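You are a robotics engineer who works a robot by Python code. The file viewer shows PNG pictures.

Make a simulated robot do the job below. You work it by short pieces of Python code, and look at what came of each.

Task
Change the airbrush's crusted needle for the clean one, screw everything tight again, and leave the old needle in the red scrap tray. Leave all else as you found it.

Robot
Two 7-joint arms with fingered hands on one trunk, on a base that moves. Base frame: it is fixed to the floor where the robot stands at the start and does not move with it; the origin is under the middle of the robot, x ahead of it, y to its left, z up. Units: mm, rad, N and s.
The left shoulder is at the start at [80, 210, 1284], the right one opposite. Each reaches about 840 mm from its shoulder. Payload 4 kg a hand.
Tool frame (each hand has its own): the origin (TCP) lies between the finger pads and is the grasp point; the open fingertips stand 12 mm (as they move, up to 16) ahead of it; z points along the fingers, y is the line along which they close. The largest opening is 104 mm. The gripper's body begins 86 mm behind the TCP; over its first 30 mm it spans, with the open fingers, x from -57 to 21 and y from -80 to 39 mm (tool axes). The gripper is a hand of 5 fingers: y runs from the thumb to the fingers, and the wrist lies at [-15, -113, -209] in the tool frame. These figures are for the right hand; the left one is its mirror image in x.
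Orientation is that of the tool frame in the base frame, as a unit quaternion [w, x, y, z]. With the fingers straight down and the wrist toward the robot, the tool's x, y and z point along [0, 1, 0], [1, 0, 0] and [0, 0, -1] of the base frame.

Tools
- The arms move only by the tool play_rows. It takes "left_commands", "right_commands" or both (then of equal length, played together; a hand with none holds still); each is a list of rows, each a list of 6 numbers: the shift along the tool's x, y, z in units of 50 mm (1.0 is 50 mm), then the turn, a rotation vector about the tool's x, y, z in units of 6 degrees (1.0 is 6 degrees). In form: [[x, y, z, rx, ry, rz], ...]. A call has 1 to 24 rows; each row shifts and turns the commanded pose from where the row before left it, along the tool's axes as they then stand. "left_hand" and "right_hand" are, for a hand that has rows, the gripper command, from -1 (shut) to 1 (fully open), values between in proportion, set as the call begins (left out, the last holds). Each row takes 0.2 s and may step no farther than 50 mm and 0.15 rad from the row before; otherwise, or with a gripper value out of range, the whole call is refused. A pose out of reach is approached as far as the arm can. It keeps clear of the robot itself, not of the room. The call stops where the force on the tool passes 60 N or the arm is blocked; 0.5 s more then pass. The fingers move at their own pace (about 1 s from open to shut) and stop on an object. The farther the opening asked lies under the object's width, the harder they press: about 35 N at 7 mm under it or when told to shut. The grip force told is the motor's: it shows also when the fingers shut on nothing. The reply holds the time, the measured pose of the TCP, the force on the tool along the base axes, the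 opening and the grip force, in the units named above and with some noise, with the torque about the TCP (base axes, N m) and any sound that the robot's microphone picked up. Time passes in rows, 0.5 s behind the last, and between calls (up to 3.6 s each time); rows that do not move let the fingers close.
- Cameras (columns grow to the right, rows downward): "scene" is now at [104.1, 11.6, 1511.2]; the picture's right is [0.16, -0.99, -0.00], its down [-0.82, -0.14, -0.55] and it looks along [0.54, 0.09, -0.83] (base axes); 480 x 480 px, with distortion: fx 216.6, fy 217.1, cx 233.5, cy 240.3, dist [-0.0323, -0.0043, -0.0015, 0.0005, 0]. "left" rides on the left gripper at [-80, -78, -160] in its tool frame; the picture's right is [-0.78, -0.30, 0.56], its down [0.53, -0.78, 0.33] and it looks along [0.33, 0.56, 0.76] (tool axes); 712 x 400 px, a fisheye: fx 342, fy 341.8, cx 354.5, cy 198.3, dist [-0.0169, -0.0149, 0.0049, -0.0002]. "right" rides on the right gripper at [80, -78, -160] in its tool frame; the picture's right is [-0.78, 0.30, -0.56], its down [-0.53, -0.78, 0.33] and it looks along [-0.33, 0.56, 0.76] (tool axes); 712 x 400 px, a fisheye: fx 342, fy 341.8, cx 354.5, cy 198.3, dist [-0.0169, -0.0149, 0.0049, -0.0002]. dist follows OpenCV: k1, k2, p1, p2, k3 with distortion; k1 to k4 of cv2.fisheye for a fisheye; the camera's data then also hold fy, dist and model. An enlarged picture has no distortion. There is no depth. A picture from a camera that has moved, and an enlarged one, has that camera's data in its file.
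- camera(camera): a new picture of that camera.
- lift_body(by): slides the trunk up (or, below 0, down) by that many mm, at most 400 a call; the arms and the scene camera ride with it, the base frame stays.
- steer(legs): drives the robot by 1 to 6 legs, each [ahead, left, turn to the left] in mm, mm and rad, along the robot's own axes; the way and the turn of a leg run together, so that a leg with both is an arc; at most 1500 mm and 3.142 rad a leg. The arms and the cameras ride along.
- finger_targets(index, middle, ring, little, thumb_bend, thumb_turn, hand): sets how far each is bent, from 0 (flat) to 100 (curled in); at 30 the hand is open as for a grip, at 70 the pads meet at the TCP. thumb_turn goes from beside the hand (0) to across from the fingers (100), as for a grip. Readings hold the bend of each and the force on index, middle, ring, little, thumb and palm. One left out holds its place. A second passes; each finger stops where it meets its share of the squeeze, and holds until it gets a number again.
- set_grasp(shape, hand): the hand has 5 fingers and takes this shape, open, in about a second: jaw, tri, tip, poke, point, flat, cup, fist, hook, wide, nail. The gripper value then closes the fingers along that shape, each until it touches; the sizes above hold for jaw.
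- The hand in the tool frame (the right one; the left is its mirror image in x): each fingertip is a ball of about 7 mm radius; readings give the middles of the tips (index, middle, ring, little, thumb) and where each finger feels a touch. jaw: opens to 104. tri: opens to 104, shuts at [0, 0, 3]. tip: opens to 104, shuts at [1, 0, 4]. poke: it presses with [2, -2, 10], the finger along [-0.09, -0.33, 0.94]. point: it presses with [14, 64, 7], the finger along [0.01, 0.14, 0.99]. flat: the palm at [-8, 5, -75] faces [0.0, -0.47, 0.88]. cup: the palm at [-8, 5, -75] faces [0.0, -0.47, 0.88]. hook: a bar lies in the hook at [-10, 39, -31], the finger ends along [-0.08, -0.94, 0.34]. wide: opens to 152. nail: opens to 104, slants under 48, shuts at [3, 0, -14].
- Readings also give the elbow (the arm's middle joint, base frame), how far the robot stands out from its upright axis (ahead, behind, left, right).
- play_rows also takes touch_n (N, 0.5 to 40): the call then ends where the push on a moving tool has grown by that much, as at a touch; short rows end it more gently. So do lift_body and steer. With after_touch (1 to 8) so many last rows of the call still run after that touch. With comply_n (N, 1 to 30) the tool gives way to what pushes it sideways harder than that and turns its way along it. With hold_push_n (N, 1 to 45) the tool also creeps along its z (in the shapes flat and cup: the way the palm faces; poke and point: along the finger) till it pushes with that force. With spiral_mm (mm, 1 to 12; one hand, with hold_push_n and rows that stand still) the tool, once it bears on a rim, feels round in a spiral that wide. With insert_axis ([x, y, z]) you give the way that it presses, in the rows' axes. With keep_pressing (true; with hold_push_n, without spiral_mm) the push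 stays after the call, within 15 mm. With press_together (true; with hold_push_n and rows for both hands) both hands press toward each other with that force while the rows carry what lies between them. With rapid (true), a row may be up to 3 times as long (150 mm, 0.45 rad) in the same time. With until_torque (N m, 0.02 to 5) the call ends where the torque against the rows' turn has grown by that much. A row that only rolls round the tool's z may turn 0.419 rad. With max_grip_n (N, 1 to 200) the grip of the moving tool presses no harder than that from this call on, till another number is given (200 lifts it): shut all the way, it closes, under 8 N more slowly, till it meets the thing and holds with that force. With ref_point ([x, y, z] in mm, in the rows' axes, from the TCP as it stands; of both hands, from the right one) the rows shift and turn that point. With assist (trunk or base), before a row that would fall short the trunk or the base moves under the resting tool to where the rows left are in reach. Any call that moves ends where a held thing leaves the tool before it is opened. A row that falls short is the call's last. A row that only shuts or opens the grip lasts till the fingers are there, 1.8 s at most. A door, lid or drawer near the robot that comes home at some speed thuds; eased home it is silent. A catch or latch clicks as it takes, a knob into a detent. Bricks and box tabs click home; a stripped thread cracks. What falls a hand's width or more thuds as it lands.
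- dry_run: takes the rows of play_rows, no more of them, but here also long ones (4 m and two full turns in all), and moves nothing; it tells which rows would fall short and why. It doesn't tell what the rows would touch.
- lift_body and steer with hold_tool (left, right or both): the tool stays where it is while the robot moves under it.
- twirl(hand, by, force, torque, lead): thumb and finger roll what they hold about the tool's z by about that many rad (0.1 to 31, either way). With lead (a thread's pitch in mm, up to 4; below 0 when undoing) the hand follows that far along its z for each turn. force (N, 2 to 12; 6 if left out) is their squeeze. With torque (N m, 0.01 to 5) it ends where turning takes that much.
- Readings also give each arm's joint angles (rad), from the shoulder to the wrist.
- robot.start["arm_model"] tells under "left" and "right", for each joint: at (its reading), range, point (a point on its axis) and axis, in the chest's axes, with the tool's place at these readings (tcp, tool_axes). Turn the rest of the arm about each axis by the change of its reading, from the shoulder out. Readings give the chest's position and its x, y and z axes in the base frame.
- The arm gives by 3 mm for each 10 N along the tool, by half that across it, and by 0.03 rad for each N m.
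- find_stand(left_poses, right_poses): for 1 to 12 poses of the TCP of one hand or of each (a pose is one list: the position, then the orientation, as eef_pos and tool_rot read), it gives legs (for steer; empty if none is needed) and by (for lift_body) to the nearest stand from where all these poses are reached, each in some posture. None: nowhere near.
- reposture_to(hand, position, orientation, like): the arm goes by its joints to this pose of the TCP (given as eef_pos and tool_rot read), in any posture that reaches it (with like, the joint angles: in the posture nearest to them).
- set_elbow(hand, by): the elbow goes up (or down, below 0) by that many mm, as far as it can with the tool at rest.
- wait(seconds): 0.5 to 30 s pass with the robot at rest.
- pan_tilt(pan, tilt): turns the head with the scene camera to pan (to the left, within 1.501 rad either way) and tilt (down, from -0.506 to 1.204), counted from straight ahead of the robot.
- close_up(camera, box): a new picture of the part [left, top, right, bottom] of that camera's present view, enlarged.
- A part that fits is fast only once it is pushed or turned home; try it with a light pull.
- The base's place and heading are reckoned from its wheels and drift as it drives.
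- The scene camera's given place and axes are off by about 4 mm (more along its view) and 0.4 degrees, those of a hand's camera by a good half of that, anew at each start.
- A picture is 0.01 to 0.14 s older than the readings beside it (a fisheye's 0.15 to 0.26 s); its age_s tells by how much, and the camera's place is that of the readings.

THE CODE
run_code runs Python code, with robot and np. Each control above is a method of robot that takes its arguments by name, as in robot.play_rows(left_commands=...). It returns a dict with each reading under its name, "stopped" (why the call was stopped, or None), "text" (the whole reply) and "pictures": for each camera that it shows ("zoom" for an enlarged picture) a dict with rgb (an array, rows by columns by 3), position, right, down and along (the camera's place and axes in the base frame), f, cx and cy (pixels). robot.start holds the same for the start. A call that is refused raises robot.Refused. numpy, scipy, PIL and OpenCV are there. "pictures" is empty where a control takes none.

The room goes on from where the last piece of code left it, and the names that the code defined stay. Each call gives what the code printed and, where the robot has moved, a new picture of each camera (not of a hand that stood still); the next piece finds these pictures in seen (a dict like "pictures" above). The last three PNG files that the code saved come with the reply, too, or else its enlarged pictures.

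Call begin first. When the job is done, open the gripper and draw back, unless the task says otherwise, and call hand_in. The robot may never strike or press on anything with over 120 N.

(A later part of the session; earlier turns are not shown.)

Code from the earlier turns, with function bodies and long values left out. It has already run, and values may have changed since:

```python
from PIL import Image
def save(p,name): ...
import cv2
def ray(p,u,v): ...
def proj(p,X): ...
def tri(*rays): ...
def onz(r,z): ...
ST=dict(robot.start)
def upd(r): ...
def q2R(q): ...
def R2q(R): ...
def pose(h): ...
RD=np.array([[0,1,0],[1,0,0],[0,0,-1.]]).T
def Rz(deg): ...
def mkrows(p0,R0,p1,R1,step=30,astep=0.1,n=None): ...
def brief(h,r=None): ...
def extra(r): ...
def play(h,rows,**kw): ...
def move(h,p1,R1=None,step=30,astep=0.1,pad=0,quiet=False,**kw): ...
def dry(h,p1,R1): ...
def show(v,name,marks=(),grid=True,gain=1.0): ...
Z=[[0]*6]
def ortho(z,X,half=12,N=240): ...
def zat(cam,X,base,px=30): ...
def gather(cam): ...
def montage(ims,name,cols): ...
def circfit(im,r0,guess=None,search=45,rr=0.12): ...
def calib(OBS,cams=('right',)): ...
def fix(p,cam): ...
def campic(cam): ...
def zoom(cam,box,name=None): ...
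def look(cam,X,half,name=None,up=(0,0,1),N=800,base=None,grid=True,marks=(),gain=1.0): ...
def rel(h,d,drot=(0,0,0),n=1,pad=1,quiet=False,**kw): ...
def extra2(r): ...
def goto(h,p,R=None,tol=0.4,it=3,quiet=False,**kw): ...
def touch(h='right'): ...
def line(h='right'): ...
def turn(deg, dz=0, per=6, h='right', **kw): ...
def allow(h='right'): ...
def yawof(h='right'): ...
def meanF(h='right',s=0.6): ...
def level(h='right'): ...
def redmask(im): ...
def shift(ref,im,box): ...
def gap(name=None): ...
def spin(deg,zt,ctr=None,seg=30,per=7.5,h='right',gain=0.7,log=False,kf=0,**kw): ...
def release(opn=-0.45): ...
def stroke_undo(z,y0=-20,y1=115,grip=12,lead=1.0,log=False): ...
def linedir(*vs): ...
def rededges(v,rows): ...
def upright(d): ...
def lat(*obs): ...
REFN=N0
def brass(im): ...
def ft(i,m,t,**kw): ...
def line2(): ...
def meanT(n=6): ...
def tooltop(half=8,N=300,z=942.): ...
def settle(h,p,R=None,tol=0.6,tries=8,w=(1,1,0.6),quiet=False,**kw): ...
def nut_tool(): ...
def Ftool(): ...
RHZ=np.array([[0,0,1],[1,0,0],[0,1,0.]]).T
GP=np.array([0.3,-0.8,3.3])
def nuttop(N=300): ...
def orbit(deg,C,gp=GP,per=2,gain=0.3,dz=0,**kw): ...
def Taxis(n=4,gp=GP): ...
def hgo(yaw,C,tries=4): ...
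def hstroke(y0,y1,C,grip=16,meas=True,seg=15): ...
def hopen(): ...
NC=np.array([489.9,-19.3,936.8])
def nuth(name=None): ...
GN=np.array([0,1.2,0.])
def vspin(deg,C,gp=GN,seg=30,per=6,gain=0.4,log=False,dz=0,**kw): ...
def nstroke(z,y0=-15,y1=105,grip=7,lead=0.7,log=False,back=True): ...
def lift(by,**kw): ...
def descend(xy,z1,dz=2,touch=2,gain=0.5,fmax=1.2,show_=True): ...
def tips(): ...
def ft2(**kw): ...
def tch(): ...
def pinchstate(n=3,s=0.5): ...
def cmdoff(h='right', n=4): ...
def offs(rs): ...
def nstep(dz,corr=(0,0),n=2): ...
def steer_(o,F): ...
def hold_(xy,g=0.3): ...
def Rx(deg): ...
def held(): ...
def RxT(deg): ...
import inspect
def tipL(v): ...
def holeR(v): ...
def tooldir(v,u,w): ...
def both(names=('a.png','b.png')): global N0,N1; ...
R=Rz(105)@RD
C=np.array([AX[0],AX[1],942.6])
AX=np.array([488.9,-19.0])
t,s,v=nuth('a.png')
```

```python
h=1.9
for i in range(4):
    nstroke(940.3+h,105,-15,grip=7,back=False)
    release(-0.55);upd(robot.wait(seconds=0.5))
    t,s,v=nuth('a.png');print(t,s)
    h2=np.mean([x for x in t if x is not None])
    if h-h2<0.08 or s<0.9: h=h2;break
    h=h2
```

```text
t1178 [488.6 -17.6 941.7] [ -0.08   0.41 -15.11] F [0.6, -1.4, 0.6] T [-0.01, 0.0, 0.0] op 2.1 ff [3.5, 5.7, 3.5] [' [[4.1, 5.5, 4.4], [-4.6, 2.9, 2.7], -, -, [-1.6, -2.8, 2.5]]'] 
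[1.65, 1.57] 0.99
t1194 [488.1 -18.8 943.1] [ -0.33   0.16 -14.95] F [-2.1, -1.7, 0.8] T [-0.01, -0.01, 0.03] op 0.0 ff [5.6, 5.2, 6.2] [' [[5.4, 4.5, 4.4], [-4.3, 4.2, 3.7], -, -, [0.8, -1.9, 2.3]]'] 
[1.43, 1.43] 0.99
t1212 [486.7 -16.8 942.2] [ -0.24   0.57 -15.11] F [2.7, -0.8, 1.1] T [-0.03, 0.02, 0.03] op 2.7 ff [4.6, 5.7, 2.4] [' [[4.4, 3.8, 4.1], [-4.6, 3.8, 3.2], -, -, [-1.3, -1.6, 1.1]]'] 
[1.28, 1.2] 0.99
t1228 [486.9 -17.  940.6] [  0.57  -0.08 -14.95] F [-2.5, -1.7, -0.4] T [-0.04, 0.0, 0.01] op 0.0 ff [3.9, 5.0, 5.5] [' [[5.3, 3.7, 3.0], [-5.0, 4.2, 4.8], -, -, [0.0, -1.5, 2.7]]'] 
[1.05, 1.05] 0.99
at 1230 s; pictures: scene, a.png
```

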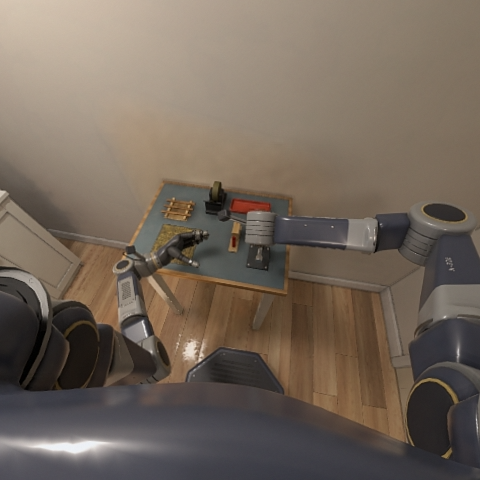

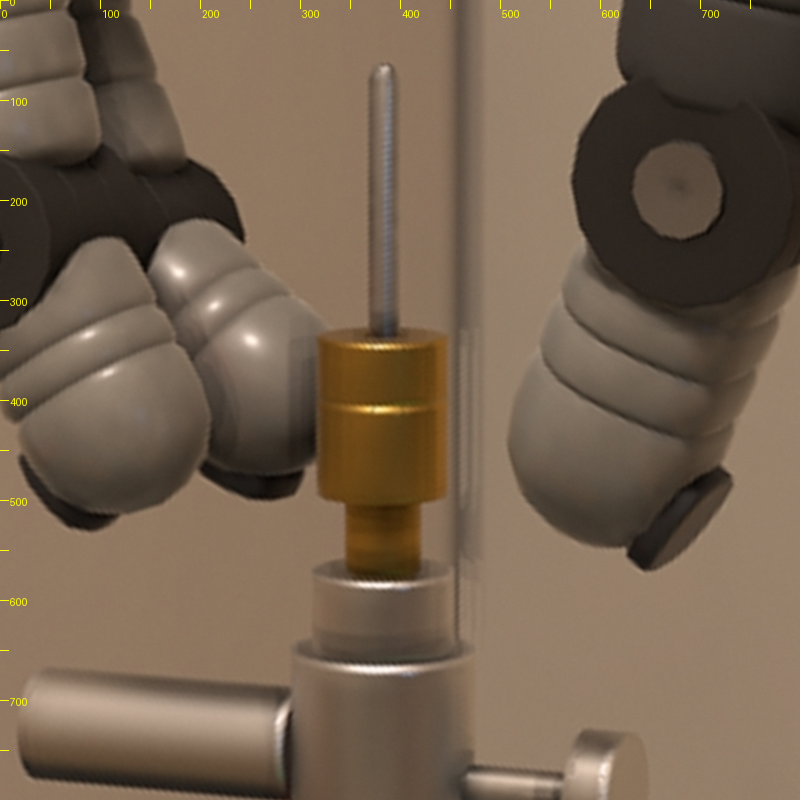

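```python
for i in range(4):
    nstroke(940.3+h,105,-15,grip=7,back=False)
    release(-0.55);upd(robot.wait(seconds=0.5))
    t,s,v=nuth('a.png');print(t,s)
    h2=np.mean([x for x in t if x is not None])
    if h-h2<0.08 or s<0.9: h=h2;break
    h=h2
```

```text
t1246 [487.5 -18.3 941.1] [  0.32  -0.32 -15.27] F [-0.6, 0.0, 0.1] T [0.04, 0.0, 0.01] op 0.1 ff [4.7, 5.6, 5.4] [' [[3.1, 2.6, 3.7], [-5.5, 3.3, 4.0], -, -, [0.2, -1.6, 2.8]]'] 
[0.82, 0.75] 0.99
t1262 [487.4 -18.8 941.3] [  0.41  -0.24 -14.95] F [1.8, 1.6, 0.3] T [0.02, 0.02, 0.0] op 0.0 ff [4.7, 5.0, 3.4] [' [[4.3, 4.2, 4.1], [-5.5, 4.1, 4.9], -, -, [-0.9, -2.0, 3.0]]'] 
[0.53, 0.53] 0.99
t1280 [486.3 -17.8 940.6] [ -0.57   0.41 -14.95] F [-7.5, 0.1, 1.5] T [-0.03, 0.01, -0.01] op 0.1 ff [1.4, 2.2, 5.9] [' [[4.1, 2.2, 2.4], [-4.6, 2.1, 1.5], -, -, [0.4, -1.3, 2.3]]'] 
[0.3, 0.22] 0.99
t1300 [486.8 -18.4 939.6] [ -0.16  -0.16 -14.95] F [-0.3, 2.7, 1.2] T [0.01, -0.02, 0.0] op 0.0 ff [5.0, 4.0, 4.7] [' [[4.4, 5.2, 3.8], [-4.8, 2.9, 3.4], -, -, [0.2, -2.1, 2.6]]'] 
[0.15, 0.15] 0.99
at 1302 s; pictures: scene, a.png
```

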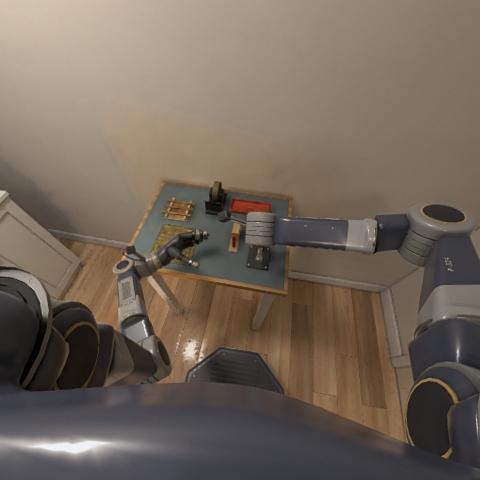

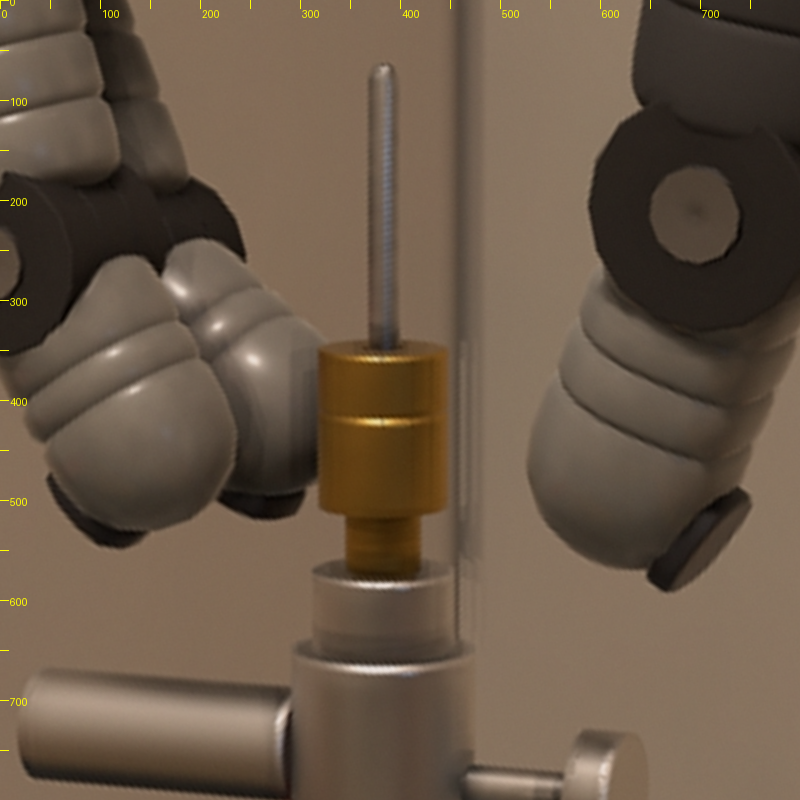

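```python
def peak(v,c0,c1,r0,r1):
    g=v['rgb'][r0:r1,c0:c1].astype(float).mean(2).mean(1)
    i=np.argmax(g);lo=max(i-9,0);w=g[lo:i+10];w=np.clip(w-(w.min()+0.35*(w.max()-w.min())),0,None)
    return r0+lo+(w*np.arange(len(w))).sum()/w.sum()
def fine(v):
    a=peak(v,362,392,400,455);b=peak(v,365,400,655,700)
    return b-a
print('ref',fine(REFN))
def finem(n=4,name=None):
    A=[fine(look('left',[488,-18,940],30,name if i==0 else None)) for i in range(n)]
    return round((np.mean(A)-fine(REFN))*0.075,3),round(np.std(A)*0.075,3)
print(finem())
nstroke(940.0,105,-15,grip=8,back=False,log=True)
release(-0.55);upd(robot.wait(seconds=0.5))
print(finem(4,'a.png'))
v=look('right',[488.5,-19,938],12,'b.png')
```

```text
ref 246.4674669293799
(np.float64(0.102), np.float64(0.0))
t1310 [489.6 -20.7 940.1] [ -0.37   0.   105.17] F [-0.8, 0.2, -0.5] T [0.05, -0.01, 0.01] op 0.8 ff [3.1, 4.2, 4.3] [' [[2.7, 3.7, 3.7], [-5.5, 3.9, 4.0], -, -, [-0.3, -2.8, 3.2]]'] 
t1311 [488.8 -20.7 940.9] [ 0.17  0.   74.94] F [-1.0, 0.0, -0.2] T [-0.01, -0.01, 0.0] op 0.2 ff [4.1, 4.0, 4.2] [' [[4.3, 2.4, 3.5], [-4.0, 4.9, 3.9], -, -, [-1.7, -2.9, 2.6]]'] 
t1313 [486.7 -20.2 940.1] [-0.25 -0.08 44.72] F [-1.7, 0.1, 0.5] T [-0.02, -0.01, 0.03] op 1.1 ff [4.9, 4.1, 4.6] [' [[3.7, 2.8, 3.3], [-5.7, 5.1, 3.5], -, -, [-1.1, -2.1, 1.7]]'] 
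t1314 [486.4 -18.8 939.8] [-0.32  0.   14.86] F [-4.0, -0.3, -0.5] T [0.02, -0.04, 0.04] op 0.4 ff [7.7, 6.5, 6.1] [' [[4.6, 1.7, 2.1], [-4.7, 5.0, 4.3], -, -, [-2.3, -1.9, 2.4]]'] 
t1315 [486.2 -17.5 939.4] [ -0.16   0.16 -14.95] F [-3.9, 0.4, 0.1] T [0.03, 0.05, 0.03] op 0.0 ff [7.2, 4.9, 5.5] [' [[4.4, 4.6, 5.9], [-4.1, 4.7, 3.4], -, -, [-0.6, -1.1, 2.0]]'] 
(np.float64(0.072), np.float64(0.001))
at 1318 s; pictures: scene, right, a.png, b.png
```

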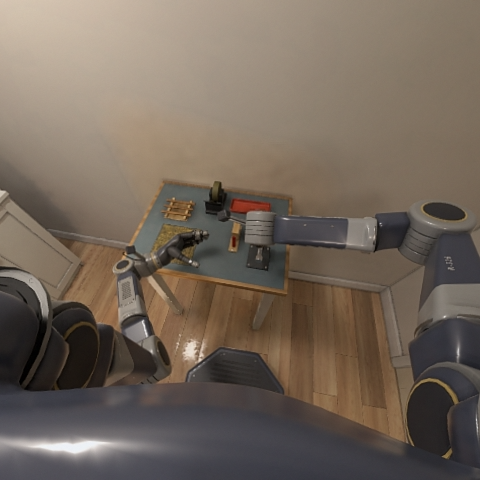

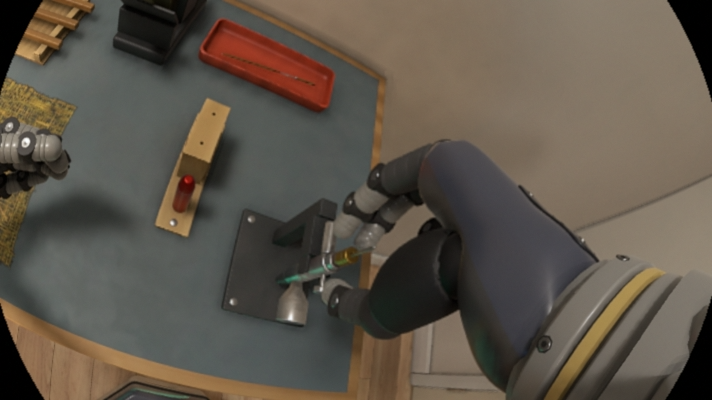

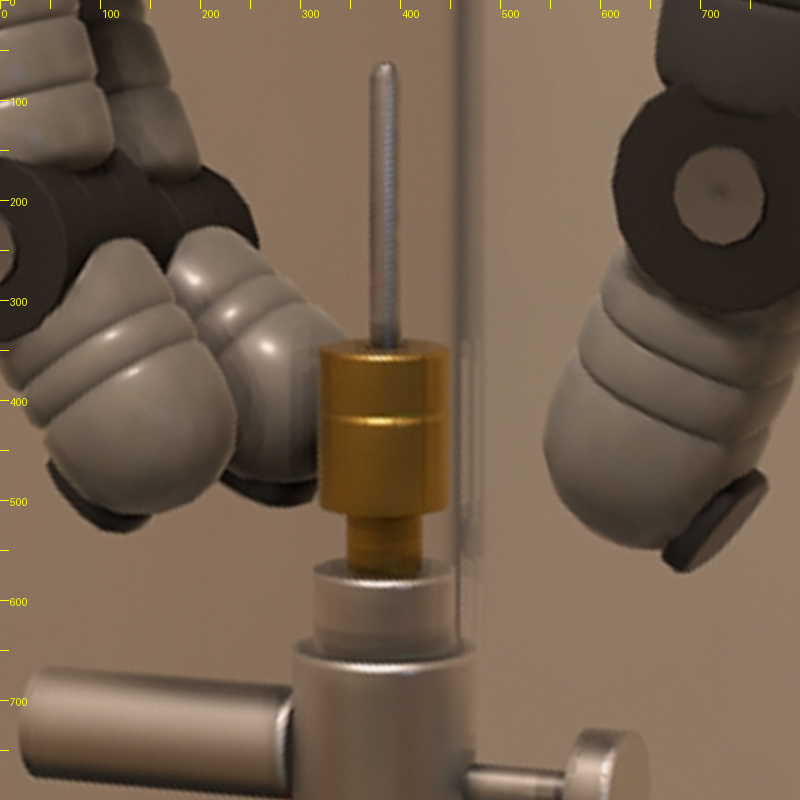

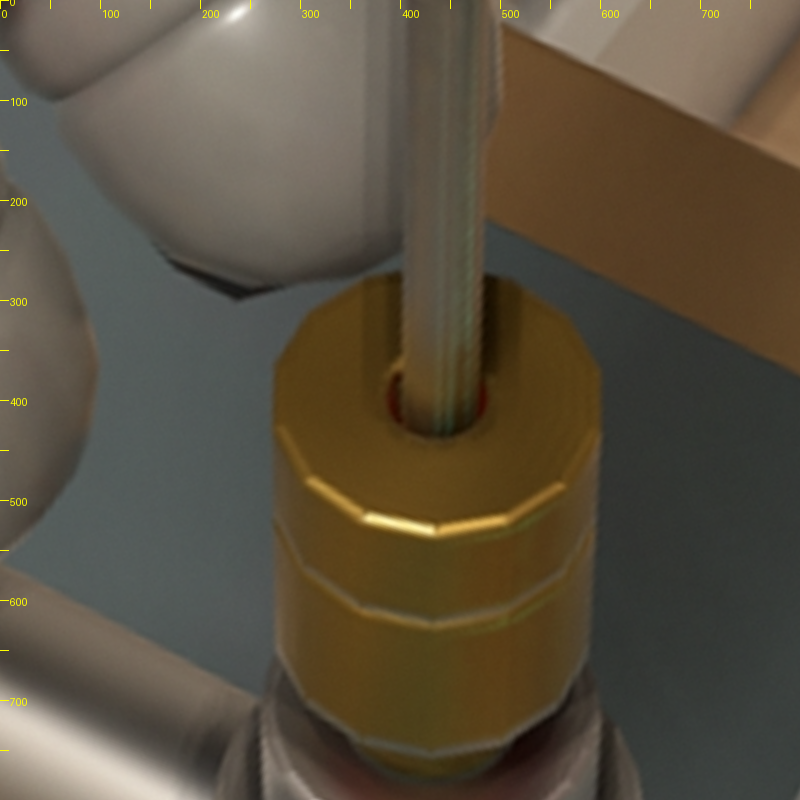

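```python
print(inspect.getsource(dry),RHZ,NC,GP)
rel('right',[0,0,60],n=6,pad=0,quiet=True)
move('right',[480,-70,1020],Rz(30)@RD,quiet=True)
upd(robot.set_grasp(shape='tip',hand='right'));play('right',Z*4,right_hand=-0.45)
line()
print(dry('right',[465,-120,1000],Rz(-25)@RHZ))
```

```text
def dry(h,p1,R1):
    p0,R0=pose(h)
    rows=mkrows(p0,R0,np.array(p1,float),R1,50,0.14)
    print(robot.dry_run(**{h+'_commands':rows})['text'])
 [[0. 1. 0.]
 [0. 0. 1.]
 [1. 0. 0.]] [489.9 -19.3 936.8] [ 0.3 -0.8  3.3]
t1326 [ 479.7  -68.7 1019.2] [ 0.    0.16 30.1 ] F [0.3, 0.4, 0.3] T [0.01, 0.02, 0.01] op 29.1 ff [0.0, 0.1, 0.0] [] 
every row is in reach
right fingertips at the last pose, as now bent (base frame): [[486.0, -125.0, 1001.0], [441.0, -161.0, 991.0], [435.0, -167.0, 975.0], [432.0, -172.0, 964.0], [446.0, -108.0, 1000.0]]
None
at 1326 s; pictures: scene, right
```

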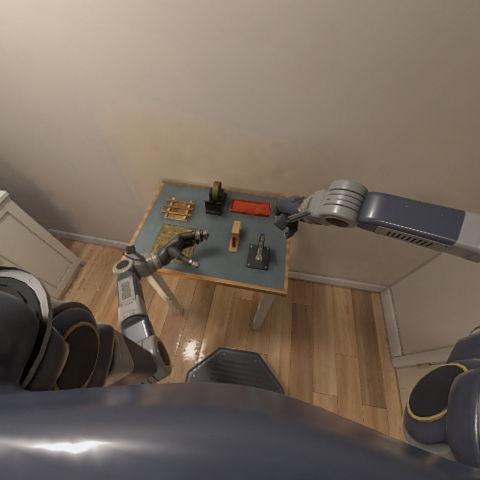

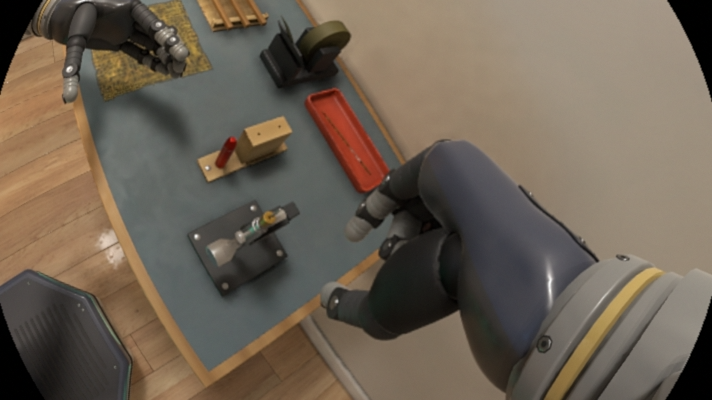

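```python
R=Rz(-25)@RHZ
move('right',[465,-120,1000],R)
P=NC-R@GP
move('right',P-50*R[:,2],R,step=20,touch_n=8)
settle('right',P-15*R[:,2],R,step=10,touch_n=4,tries=3)
settle('right',P,R,step=5,touch_n=4,tries=3)
upd(robot.wait(seconds=0.5))
v=look('left',[488,-18,930],45,'a.png');v=look('right',[488.5,-19,936],30,'b.png')
```

```text
right t 1329.9 pos [ 466.6 -121.4  999.9] rotv-from-down(deg) [ 88.45 -19.76 -19.39] F [0.2, 0.1, 0.3] T [0.02, 0.01, -0.01] open 29.1 grip 0.0 ff [0.0, 0.0, 0.0, 0.0, 0.0, 0.0] stopped None
  | right joints allow a turn about the tool's z of: [3.491, -5.061]
right t 1333.7 pos [466.1 -66.6 937.9] rotv-from-down(deg) [ 88.22 -19.38 -19.74] F [0.2, 0.4, 0.7] T [0.03, -0.02, 0.0] open 29.1 grip 0.0 ff [0.0, 0.0, 0.0, 0.0, 0.1, 0.0] stopped None
  | right joints allow a turn about the tool's z of: [3.665, -6.283]
t1338 [482.6 -36.3 936.7] [ 88.5  -19.66 -19.57] F [0.0, -0.2, 0.3] T [0.03, -0.04, 0.02] op 29.1 ff [0.0, 0.1, 0.1] [] 
t1341 [490.1 -21.9 936.6] [ 88.46 -19.47 -19.47] F [0.6, -0.2, -0.1] T [0.05, -0.02, 0.0] op 29.1 ff [0.0, 0.1, 0.0] []
at 1342 s; pictures: scene, right, a.png, b.png
```

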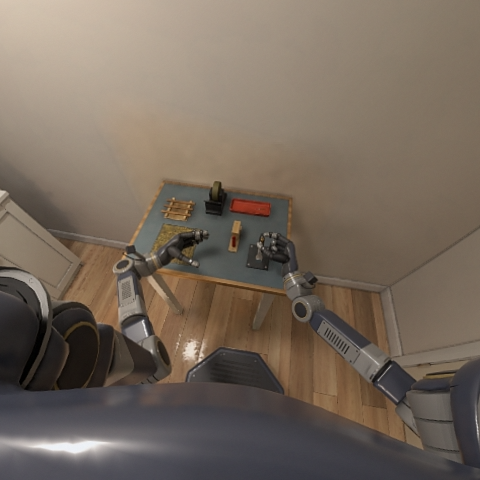

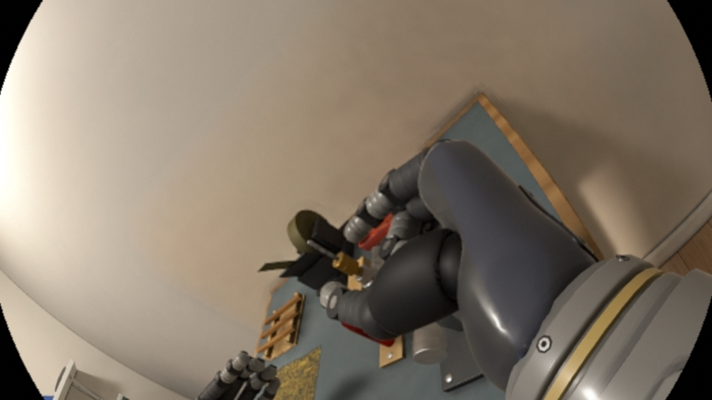

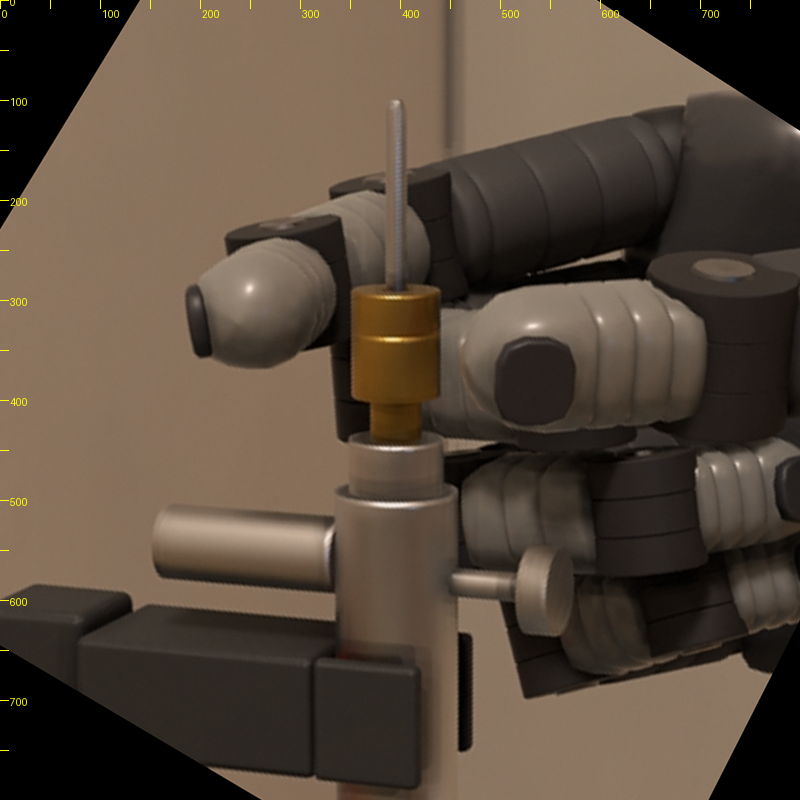

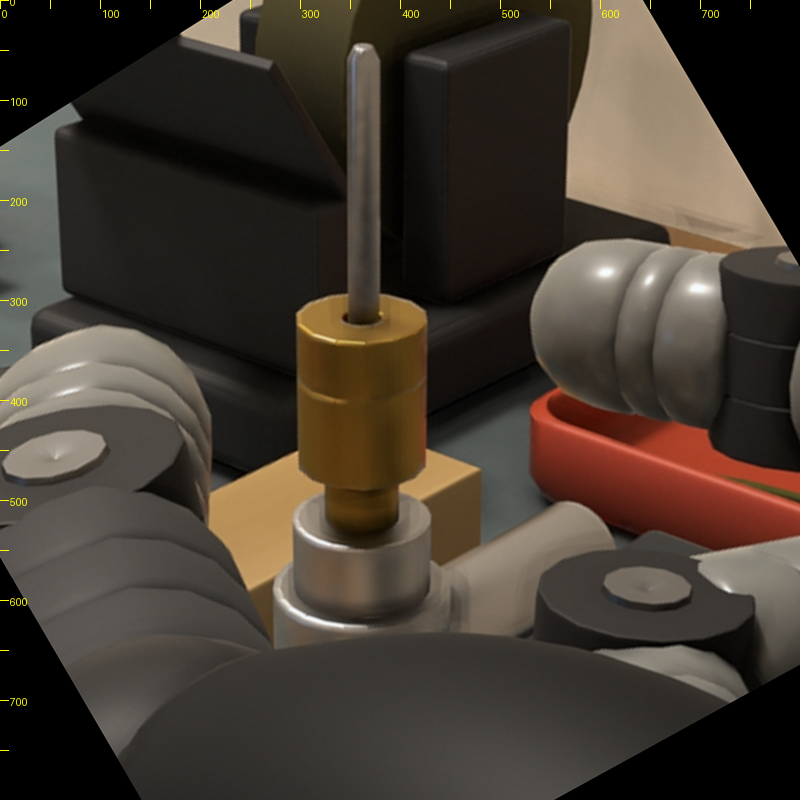

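```python
def nutv(): 
    upd(robot.wait(seconds=0.5));return look('right',[488.0,-18.5,939],9,N=400)
def hst(y0,y1,grip,seg=11.25):
    hgo(y0,NC)
    play('right',Z*5,right_hand=-1,max_grip_n=10)
    if grip!=10: play('right',Z*3,max_grip_n=grip)
    vs=[nutv()];line();print('T0',Taxis(4)[0])
    n=int(round(abs(y1-y0)/seg))
    for i in range(n):
        orbit((y1-y0)/n,NC,per=3);T=Taxis(4)[0];line();print('   T',T,'yaw',round(yawof(),1));vs.append(nutv())
    hopen();upd(robot.wait(seconds=0.5))
    print('fine',finem(2,'a.png'))
    from PIL import Image
    Image.fromarray(np.hstack([v['rgb'] for v in vs])).save('b.png')
    return vs
print(finem(2))
vs=hst(3,-42,14)
```

```text
(np.float64(0.09), np.float64(0.0))
t1350 [490.9 -21.9 936.2] [90.09  2.43  2.25] F [-0.1, 0.9, 0.4] T [0.0, 0.03, -0.02] op 3.6 ff [12.6, 0.0, 14.2] [' [[0.9, 4.0, 4.6], -, -, -, [0.7, -5.3, 3.3]]'] 
T0 -0.01
t1355 [488.2 -21.9 935.6] [89.66 -6.48 -6.39] F [-3.2, 1.3, 0.1] T [-0.03, -0.01, 0.04] op 5.0 ff [13.1, 0.1, 15.3] [' [[0.7, 5.0, 3.3], -, -, -, [0.0, -4.2, 3.4]]'] 
   T 0.037 yaw -8.2
t1358 [488.  -24.4 944.9] [ 90.09 -16.31 -15.14] F [-6.9, -3.2, 14.9] T [0.11, -0.07, 0.04] op 5.0 ff [32.1, 0.1, 15.9] [' [[-1.7, 1.6, 7.5], -, -, -, [-2.9, -3.6, 4.3]]'] 
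   T -0.0 yaw -20.0
t1362 [485.3 -24.4 943.4] [ 88.62 -25.16 -23.7 ] F [-10.8, -3.5, 15.6] T [0.1, -0.05, 0.05] op 5.3 ff [27.1, 0.0, 17.6] [' [[-0.6, 2.2, 7.3], -, -, -, [-2.2, -3.2, 3.8]]'] 
   T 0.03 yaw -31.1
t1366 [485.6 -24.3 943.3] [ 85.92 -34.15 -32.04] F [-11.5, -4.2, 18.5] T [0.1, -0.12, 0.05] op 3.8 ff [33.1, 0.0, 14.3] [' [[-0.1, 0.8, 7.7], -, -, -, [-0.5, -5.1, 6.6]]'] 
   T 0.048 yaw -42.3
fine (np.float64(0.077), np.float64(0.0))
at 1370 s; pictures: scene, right, a.png, b.png
```

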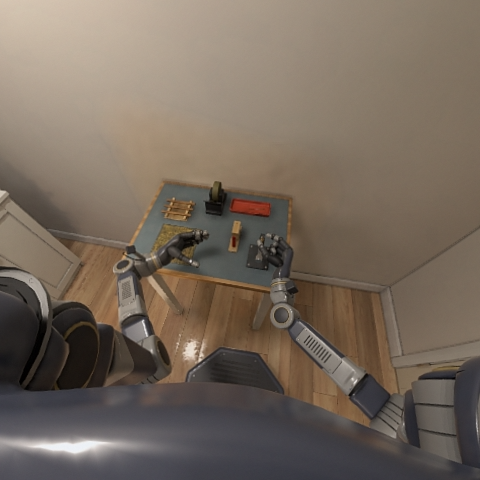

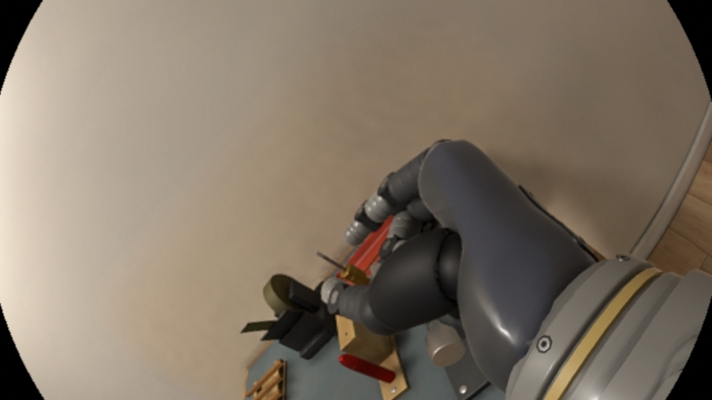

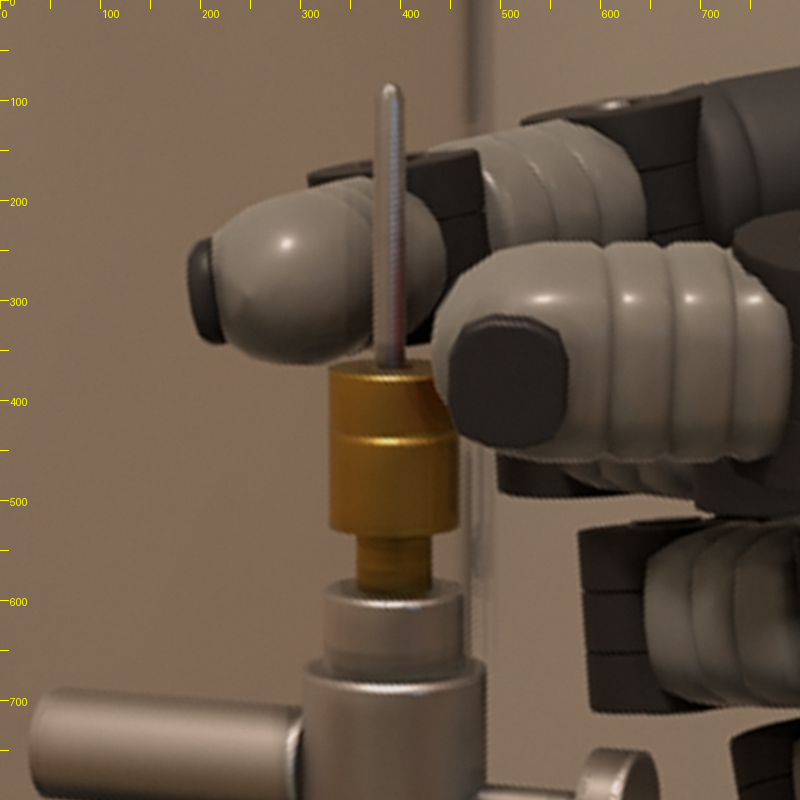

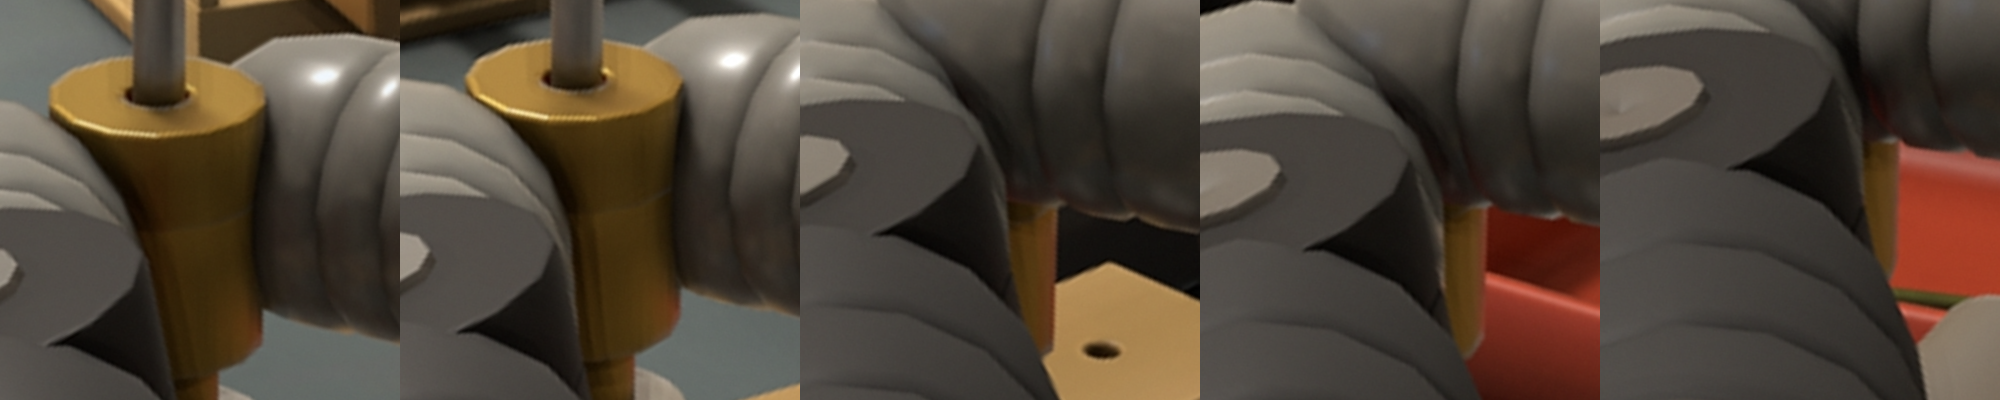

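```python
p,R=pose('right');line()
rel('right',-30*R[:,2],n=4,pad=2)
L=[(k,v.get('cam'),round(v['mmpp'],3)) for k,v in globals().items() if isinstance(v,dict) and 'mmpp' in v];print(L)
v=look('left',[488,-18,940],30,'a.png');v=look('right',[488.5,-19,942],25,'b.png')
print(finem(2))
```

```text
t1370 [488.4 -26.6 945.8] [ 86.22 -34.38 -32.26] F [-0.1, 0.4, -0.4] T [0.01, -0.04, -0.02] op 22.6 ff [0.0, 0.1, 0.0] [] 
right t 1371.3 pos [471.1 -44.5 933.3] rotv-from-down(deg) [ 85.04 -33.72 -32.9 ] F [-0.3, 0.6, 0.4] T [0.03, -0.02, -0.03] open 22.6 grip 0.1 ff [0.0, 0.0, 0.1, 0.0, 0.0, 0.0] stopped None
  | left_mean force: [0.01, -0.06, -0.12]
  | right_mean force: [-0.31, -0.07, 0.18]
[('v', 'right', np.float64(0.075)), ('A1', 'left', np.float64(0.188)), ('A2', 'right', np.float64(0.187)), ('A3', 'right', np.float64(0.175)), ('B', 'right', np.float64(0.1)), ('B2', 'left', np.float64(0.225)), ('C1', 'right', np.float64(0.275)), ('H1', 'right', np.float64(0.088)), ('H2', 'right', np.float64(0.088)), ('H3', 'left', np.float64(0.112)), ('G1', 'right', np.float64(0.075)), ('G2', 'left', np.float64(0.125)), ('J0', 'left', np.float64(0.035)), ('J1', 'left', np.float64(0.035)), ('REFJ', 'left', np.float64(0.075)), ('G0', 'left', np.float64(0.125)), ('N0', 'left', np.float64(0.075)), ('N1', 'right', np.float64(0.063)), ('K1', 'left', np.float64(0.137)), ('K2', 'right', np.float64(0.1)), ('K3', 'right', np.float64(0.125)), ('K4', 'right', np.float64(0.062)), ('REFN', 'left', np.float64(0.075)), ('N2', 'left', np.float64(0.213)), ('SEAT', 'left', np.float64(0.088)), ('TS', 'scene', np.float64(0.25)), ('TR', 'right', np.float64(0.213))]
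(np.float64(0.078), np.float64(0.0))
at 1371 s; pictures: scene, right, a.png, b.png
```

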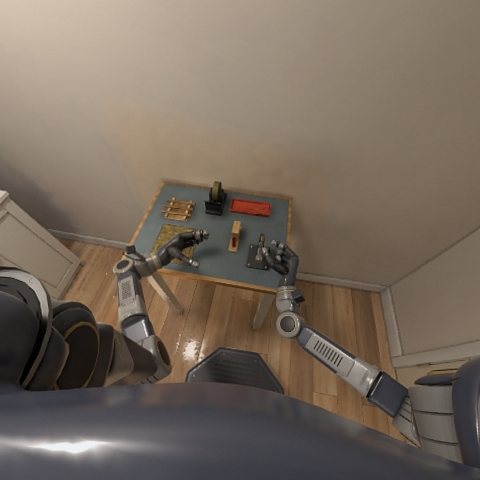

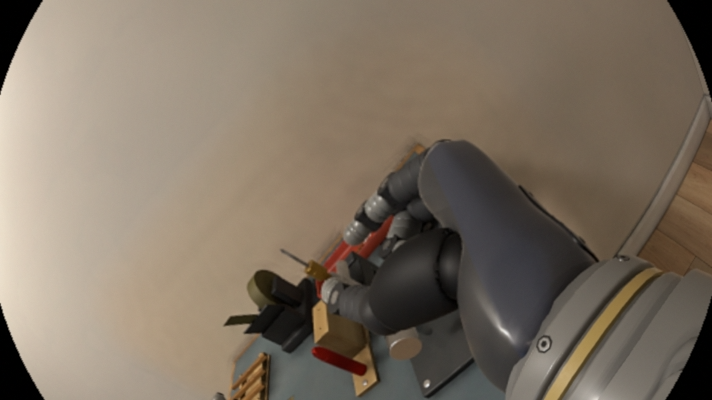

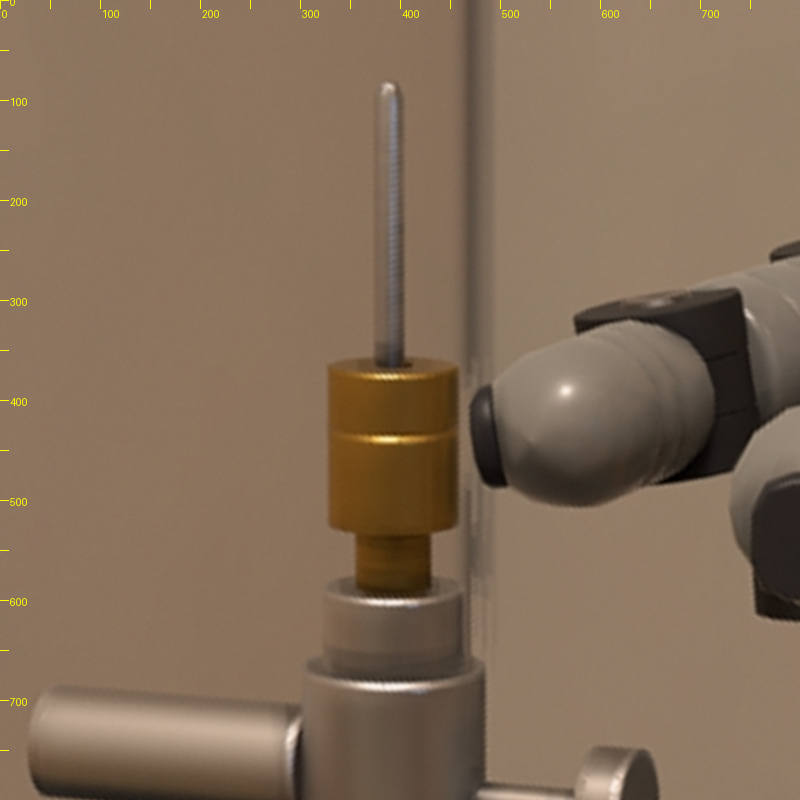

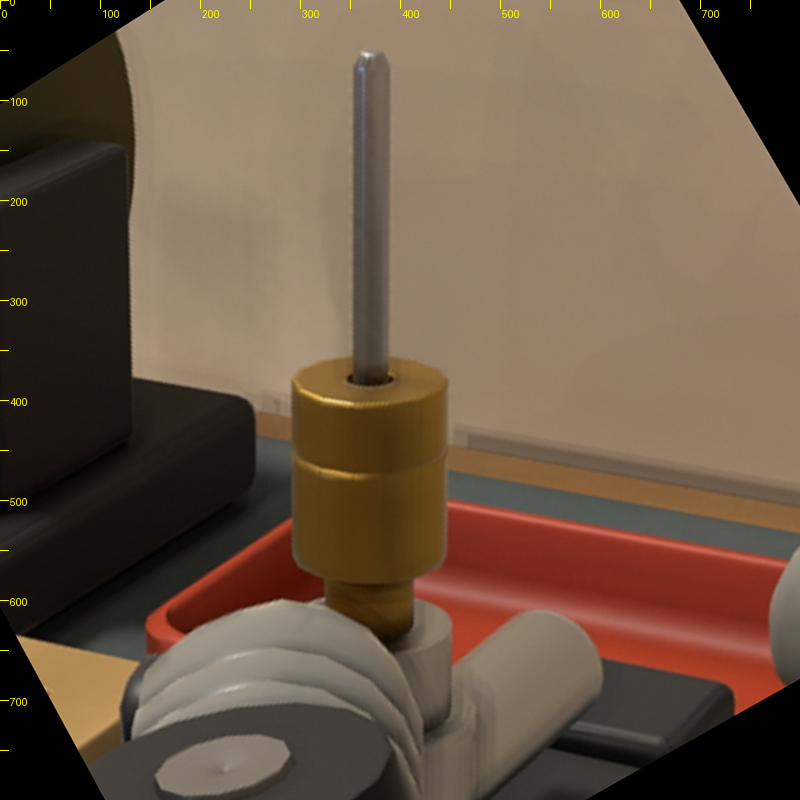

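```python
print([k for k in ST.keys()])
print(ST['text'])
print([(j['range']) for j in robot.start['arm_model']['right']['joints']] if 'joints' in robot.start['arm_model']['right'] else robot.start['arm_model']['right'])
R=pose('right')[1];print(R)
ims=[cv2.resize(globals()[k]['rgb'],(500,500)) for k in ['G0','K1','K2','K3','K4','G2']]
montage(ims,'a.png',3)
```

```text
['stopped', 'text', 'time', 'left_eef_pos', 'left_tool_rot', 'left_contact_force', 'left_torque', 'left_opening', 'left_grasp_force', 'left_shape', 'left_bend', 'left_finger forces', 'left_fingertips', 'left_joint angles', 'left_elbow', 'right_eef_pos', 'right_tool_rot', 'right_contact_force', 'right_torque', 'right_opening', 'right_grasp_force', 'right_shape', 'right_bend', 'right_finger forces', 'right_fingertips', 'right_joint angles', 'right_elbow', 'trunk travel left (down, up)', 'robot x, y, heading', 'stands out', 'chest position', 'chest axes', 'head pan, tilt', 'pictures', 'arm_model', "left joints allow a turn about the tool's z of", 'left_mean force', 'right_mean force', "right joints allow a turn about the tool's z of", 'right_touch', 'fingers rolled', 'strokes', 'stopped in row 4 (right hand)', 'stopped in row 3 (right hand)', 'stopped in row 7 (right hand)']
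time: 1371.3
left_eef_pos: [441.5, 169.9, 914.9]
left_tool_rot: [0.5, 0.5, 0.5, -0.5]
left_contact_force: [-0.1, 0.4, -0.1]
left_mean force: [0.01, -0.06, -0.12]
left_torque: [0.0, -0.01, 0.0]
left_opening: 98.1
left_grasp_force: 0.1
left_shape: jaw
left_bend: [30.0, 30.0, 30.0, 31.0, 34.0, 97.0]
left_finger forces: [0.0, 0.1, 0.1, 0.1, 0.0, 0.1]
left_fingertips: [[-5.6, 59.0, 2.8], [10.8, 59.6, 3.1], [28.2, 59.7, -0.1], [42.9, 55.6, -18.8], [-0.9, -60.8, 0.9]]
left_joint angles: [0.182, 0.112, 0.492, 1.119, 1.515, -1.578, -0.358]
left_elbow: [97.3, 202.3, 987.3]
right_eef_pos: [471.1, -44.5, 933.3]
right_tool_rot: [-0.28, 0.647, 0.288, 0.648]
right_contact_force: [-0.3, 0.6, 0.4]
right_mean force: [-0.31, -0.07, 0.18]
right_torque: [0.03, -0.02, -0.03]
right_opening: 22.6
right_grasp_force: 0.1
right_shape: tip
right_bend: [60.0, 93.0, 95.0, 96.0, 62.0, 100.0]
right_finger forces: [0.0, 0.0, 0.1, 0.0, 0.0, 0.0]
right_fingertips: [[-0.2, 19.4, 4.9], [-8.5, -3.2, -47.2], [-25.2, -6.1, -55.3], [-36.3, -8.2, -62.5], [-0.3, -20.2, 3.4]]
right_joint angles: [1.484, 0.438, -2.487, 1.494, 1.435, 0.84, 0.574]
right_elbow: [78.5, -353.6, 1020.8]
right joints allow a turn about the tool's z of: [1.047, -6.283]
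trunk travel left (down, up): [-661.0, 179.0]
robot x, y, heading: [2.1, -0.6, 0.007]
stands out: [517.0, 270.0, 435.0, 428.0]
chest position: [3.1, -0.5, 1285.0]
chest axes: [[1.0, 0.0, -0.0017], [0.0, 1.0, 0.0], [0.0017, 0.0, 1.0]]
head pan, tilt: [0.162, 0.986]
{'at': [0.17034, 0.5311, -0.12933, 2.11551, 0.09582, -1.99229, 0.03211], 'range': [[-1.8675, 1.8675], [-1.15192, 2.16421], [-2.56563, 2.56563], [0.03491, 2.56563], [-2.86234, 2.86234], [-2.00713, 2.00713], [-3.00197, 3.00197]], 'point': [[76.6, -210.0, 70.3], [76.7, -210.0, 0.3], [121.9, -217.8, -77.2], [209.9, -235.4, -268.1], [238.3, -231.0, -174.4], [335.9, -225.0, 4.7], [378.3, -225.0, -51.1]], 'axis': [[0.0025, 0.0, -1.0], [-0.1695, -0.9855, -0.0005], [0.5013, -0.0858, -0.861], [-0.0587, -0.9961, 0.0651], [0.4786, 0.0292, 0.8775], [0.0255, -0.9995, 0.0194], [0.6051, 0.0, -0.7962]], 'slides': [False, False, False, False, False, False, False], 'tcp': [450.3, -210.0, -204.1], 'tool_axes': [[0.0, 1.0, 0.0], [1.0, 0.0, 0.0041], [0.0041, 0.0, -1.0]]}
[[-0.01  0.74  0.68]
 [ 0.01 -0.68  0.74]
 [ 1.    0.01 -0.  ]]
at 1371 s; pictures: a.png
```

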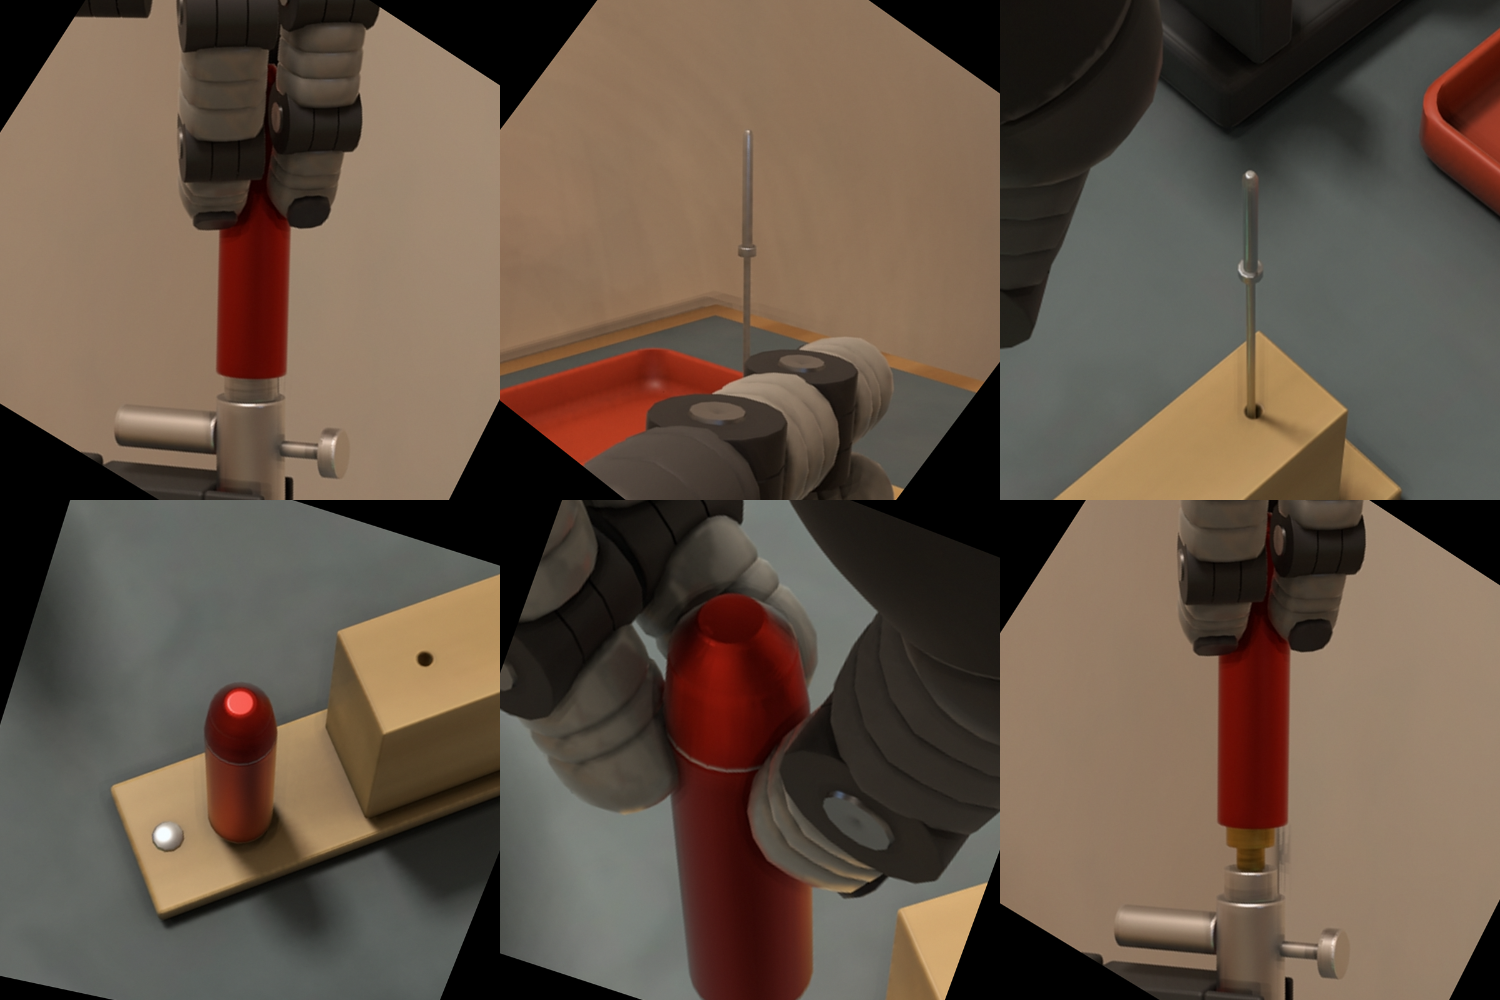

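```python
def sub(ref,img,box,s=32,guess=(0,0)):
    x0,y0,x1,y1=box
    f=lambda a:cv2.GaussianBlur(a.astype(np.float32).mean(2),(0,0),1.2)
    T=f(ref)[y0:y1,x0:x1];gx,gy=[int(round(q)) for q in guess];I=f(img)[y0+gy-s:y1+gy+s,x0+gx-s:x1+gx+s]
    m=cv2.matchTemplate(I,T,cv2.TM_CCOEFF_NORMED);j,i=np.unravel_index(m.argmax(),m.shape)
    def par(a,b,c): return 0.5*(a-c)/(a-2*b+c)
    dx=par(*m[j,i-1:i+2]) if 0<i<m.shape[1]-1 else 0;dy=par(*m[j-1:j+2,i]) if 0<j<m.shape[0]-1 else 0
    return gx+i-s+dx,gy+j-s+dy,m.max()
def fine2(v,ref=None):
    ref=REFN if ref is None else ref
    bx,by,bs=sub(ref['rgb'],v['rgb'],(300,650,470,710))
    out=[]
    g=lambda a:cv2.GaussianBlur(a.astype(np.float32).mean(2),(0,0),1.0)
    G=cv2.warpAffine(g(v['rgb']),np.float32([[1,0,bx],[0,1,by]]),(800,800),flags=cv2.INTER_CUBIC|cv2.WARP_INVERSE_MAP);G0_=g(ref['rgb'])
    for (c0,c1,r0,r1) in [(350,380,424,450),(350,392,362,388),(352,385,512,545),(335,435,585,610)]:
        a=np.gradient(G0_[r0:r1,c0:c1].mean(1));best=[]
        ds=np.arange(-6,6.01,0.05);prof=np.gradient(G[:,c0:c1].mean(1))
        for d in ds:
            b=np.interp(np.arange(r0,r1)+d,np.arange(800),prof);best.append(np.corrcoef(a,b)[0,1])
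        out.append((round(-ds[np.argmax(best)]*0.075,3),round(max(best),2)))
    return out
v=look('left',[488,-18,940],30);print(fine2(v))
a=REFN['rgb'][340:720,290:480];bx,by,_=sub(REFN['rgb'],v['rgb'],(300,650,470,710))
b=cv2.warpAffine(v['rgb'],np.float32([[1,0,bx],[0,1,by]]),(800,800),flags=cv2.INTER_CUBIC|cv2.WARP_INVERSE_MAP)[340:720,290:480]
Image.fromarray(cv2.resize(np.hstack([a[:,:85],b[:,85:],b[:,:85],a[:,85:]]),None,fx=3,fy=3,interpolation=cv2.INTER_CUBIC)).save('a.png')
```

```text
[(np.float64(0.075), np.float64(1.0)), (np.float64(0.094), np.float64(1.0)), (np.float64(0.045), np.float64(0.99)), (np.float64(0.026), np.float64(1.0))]
at 1371 s; pictures: a.png
```

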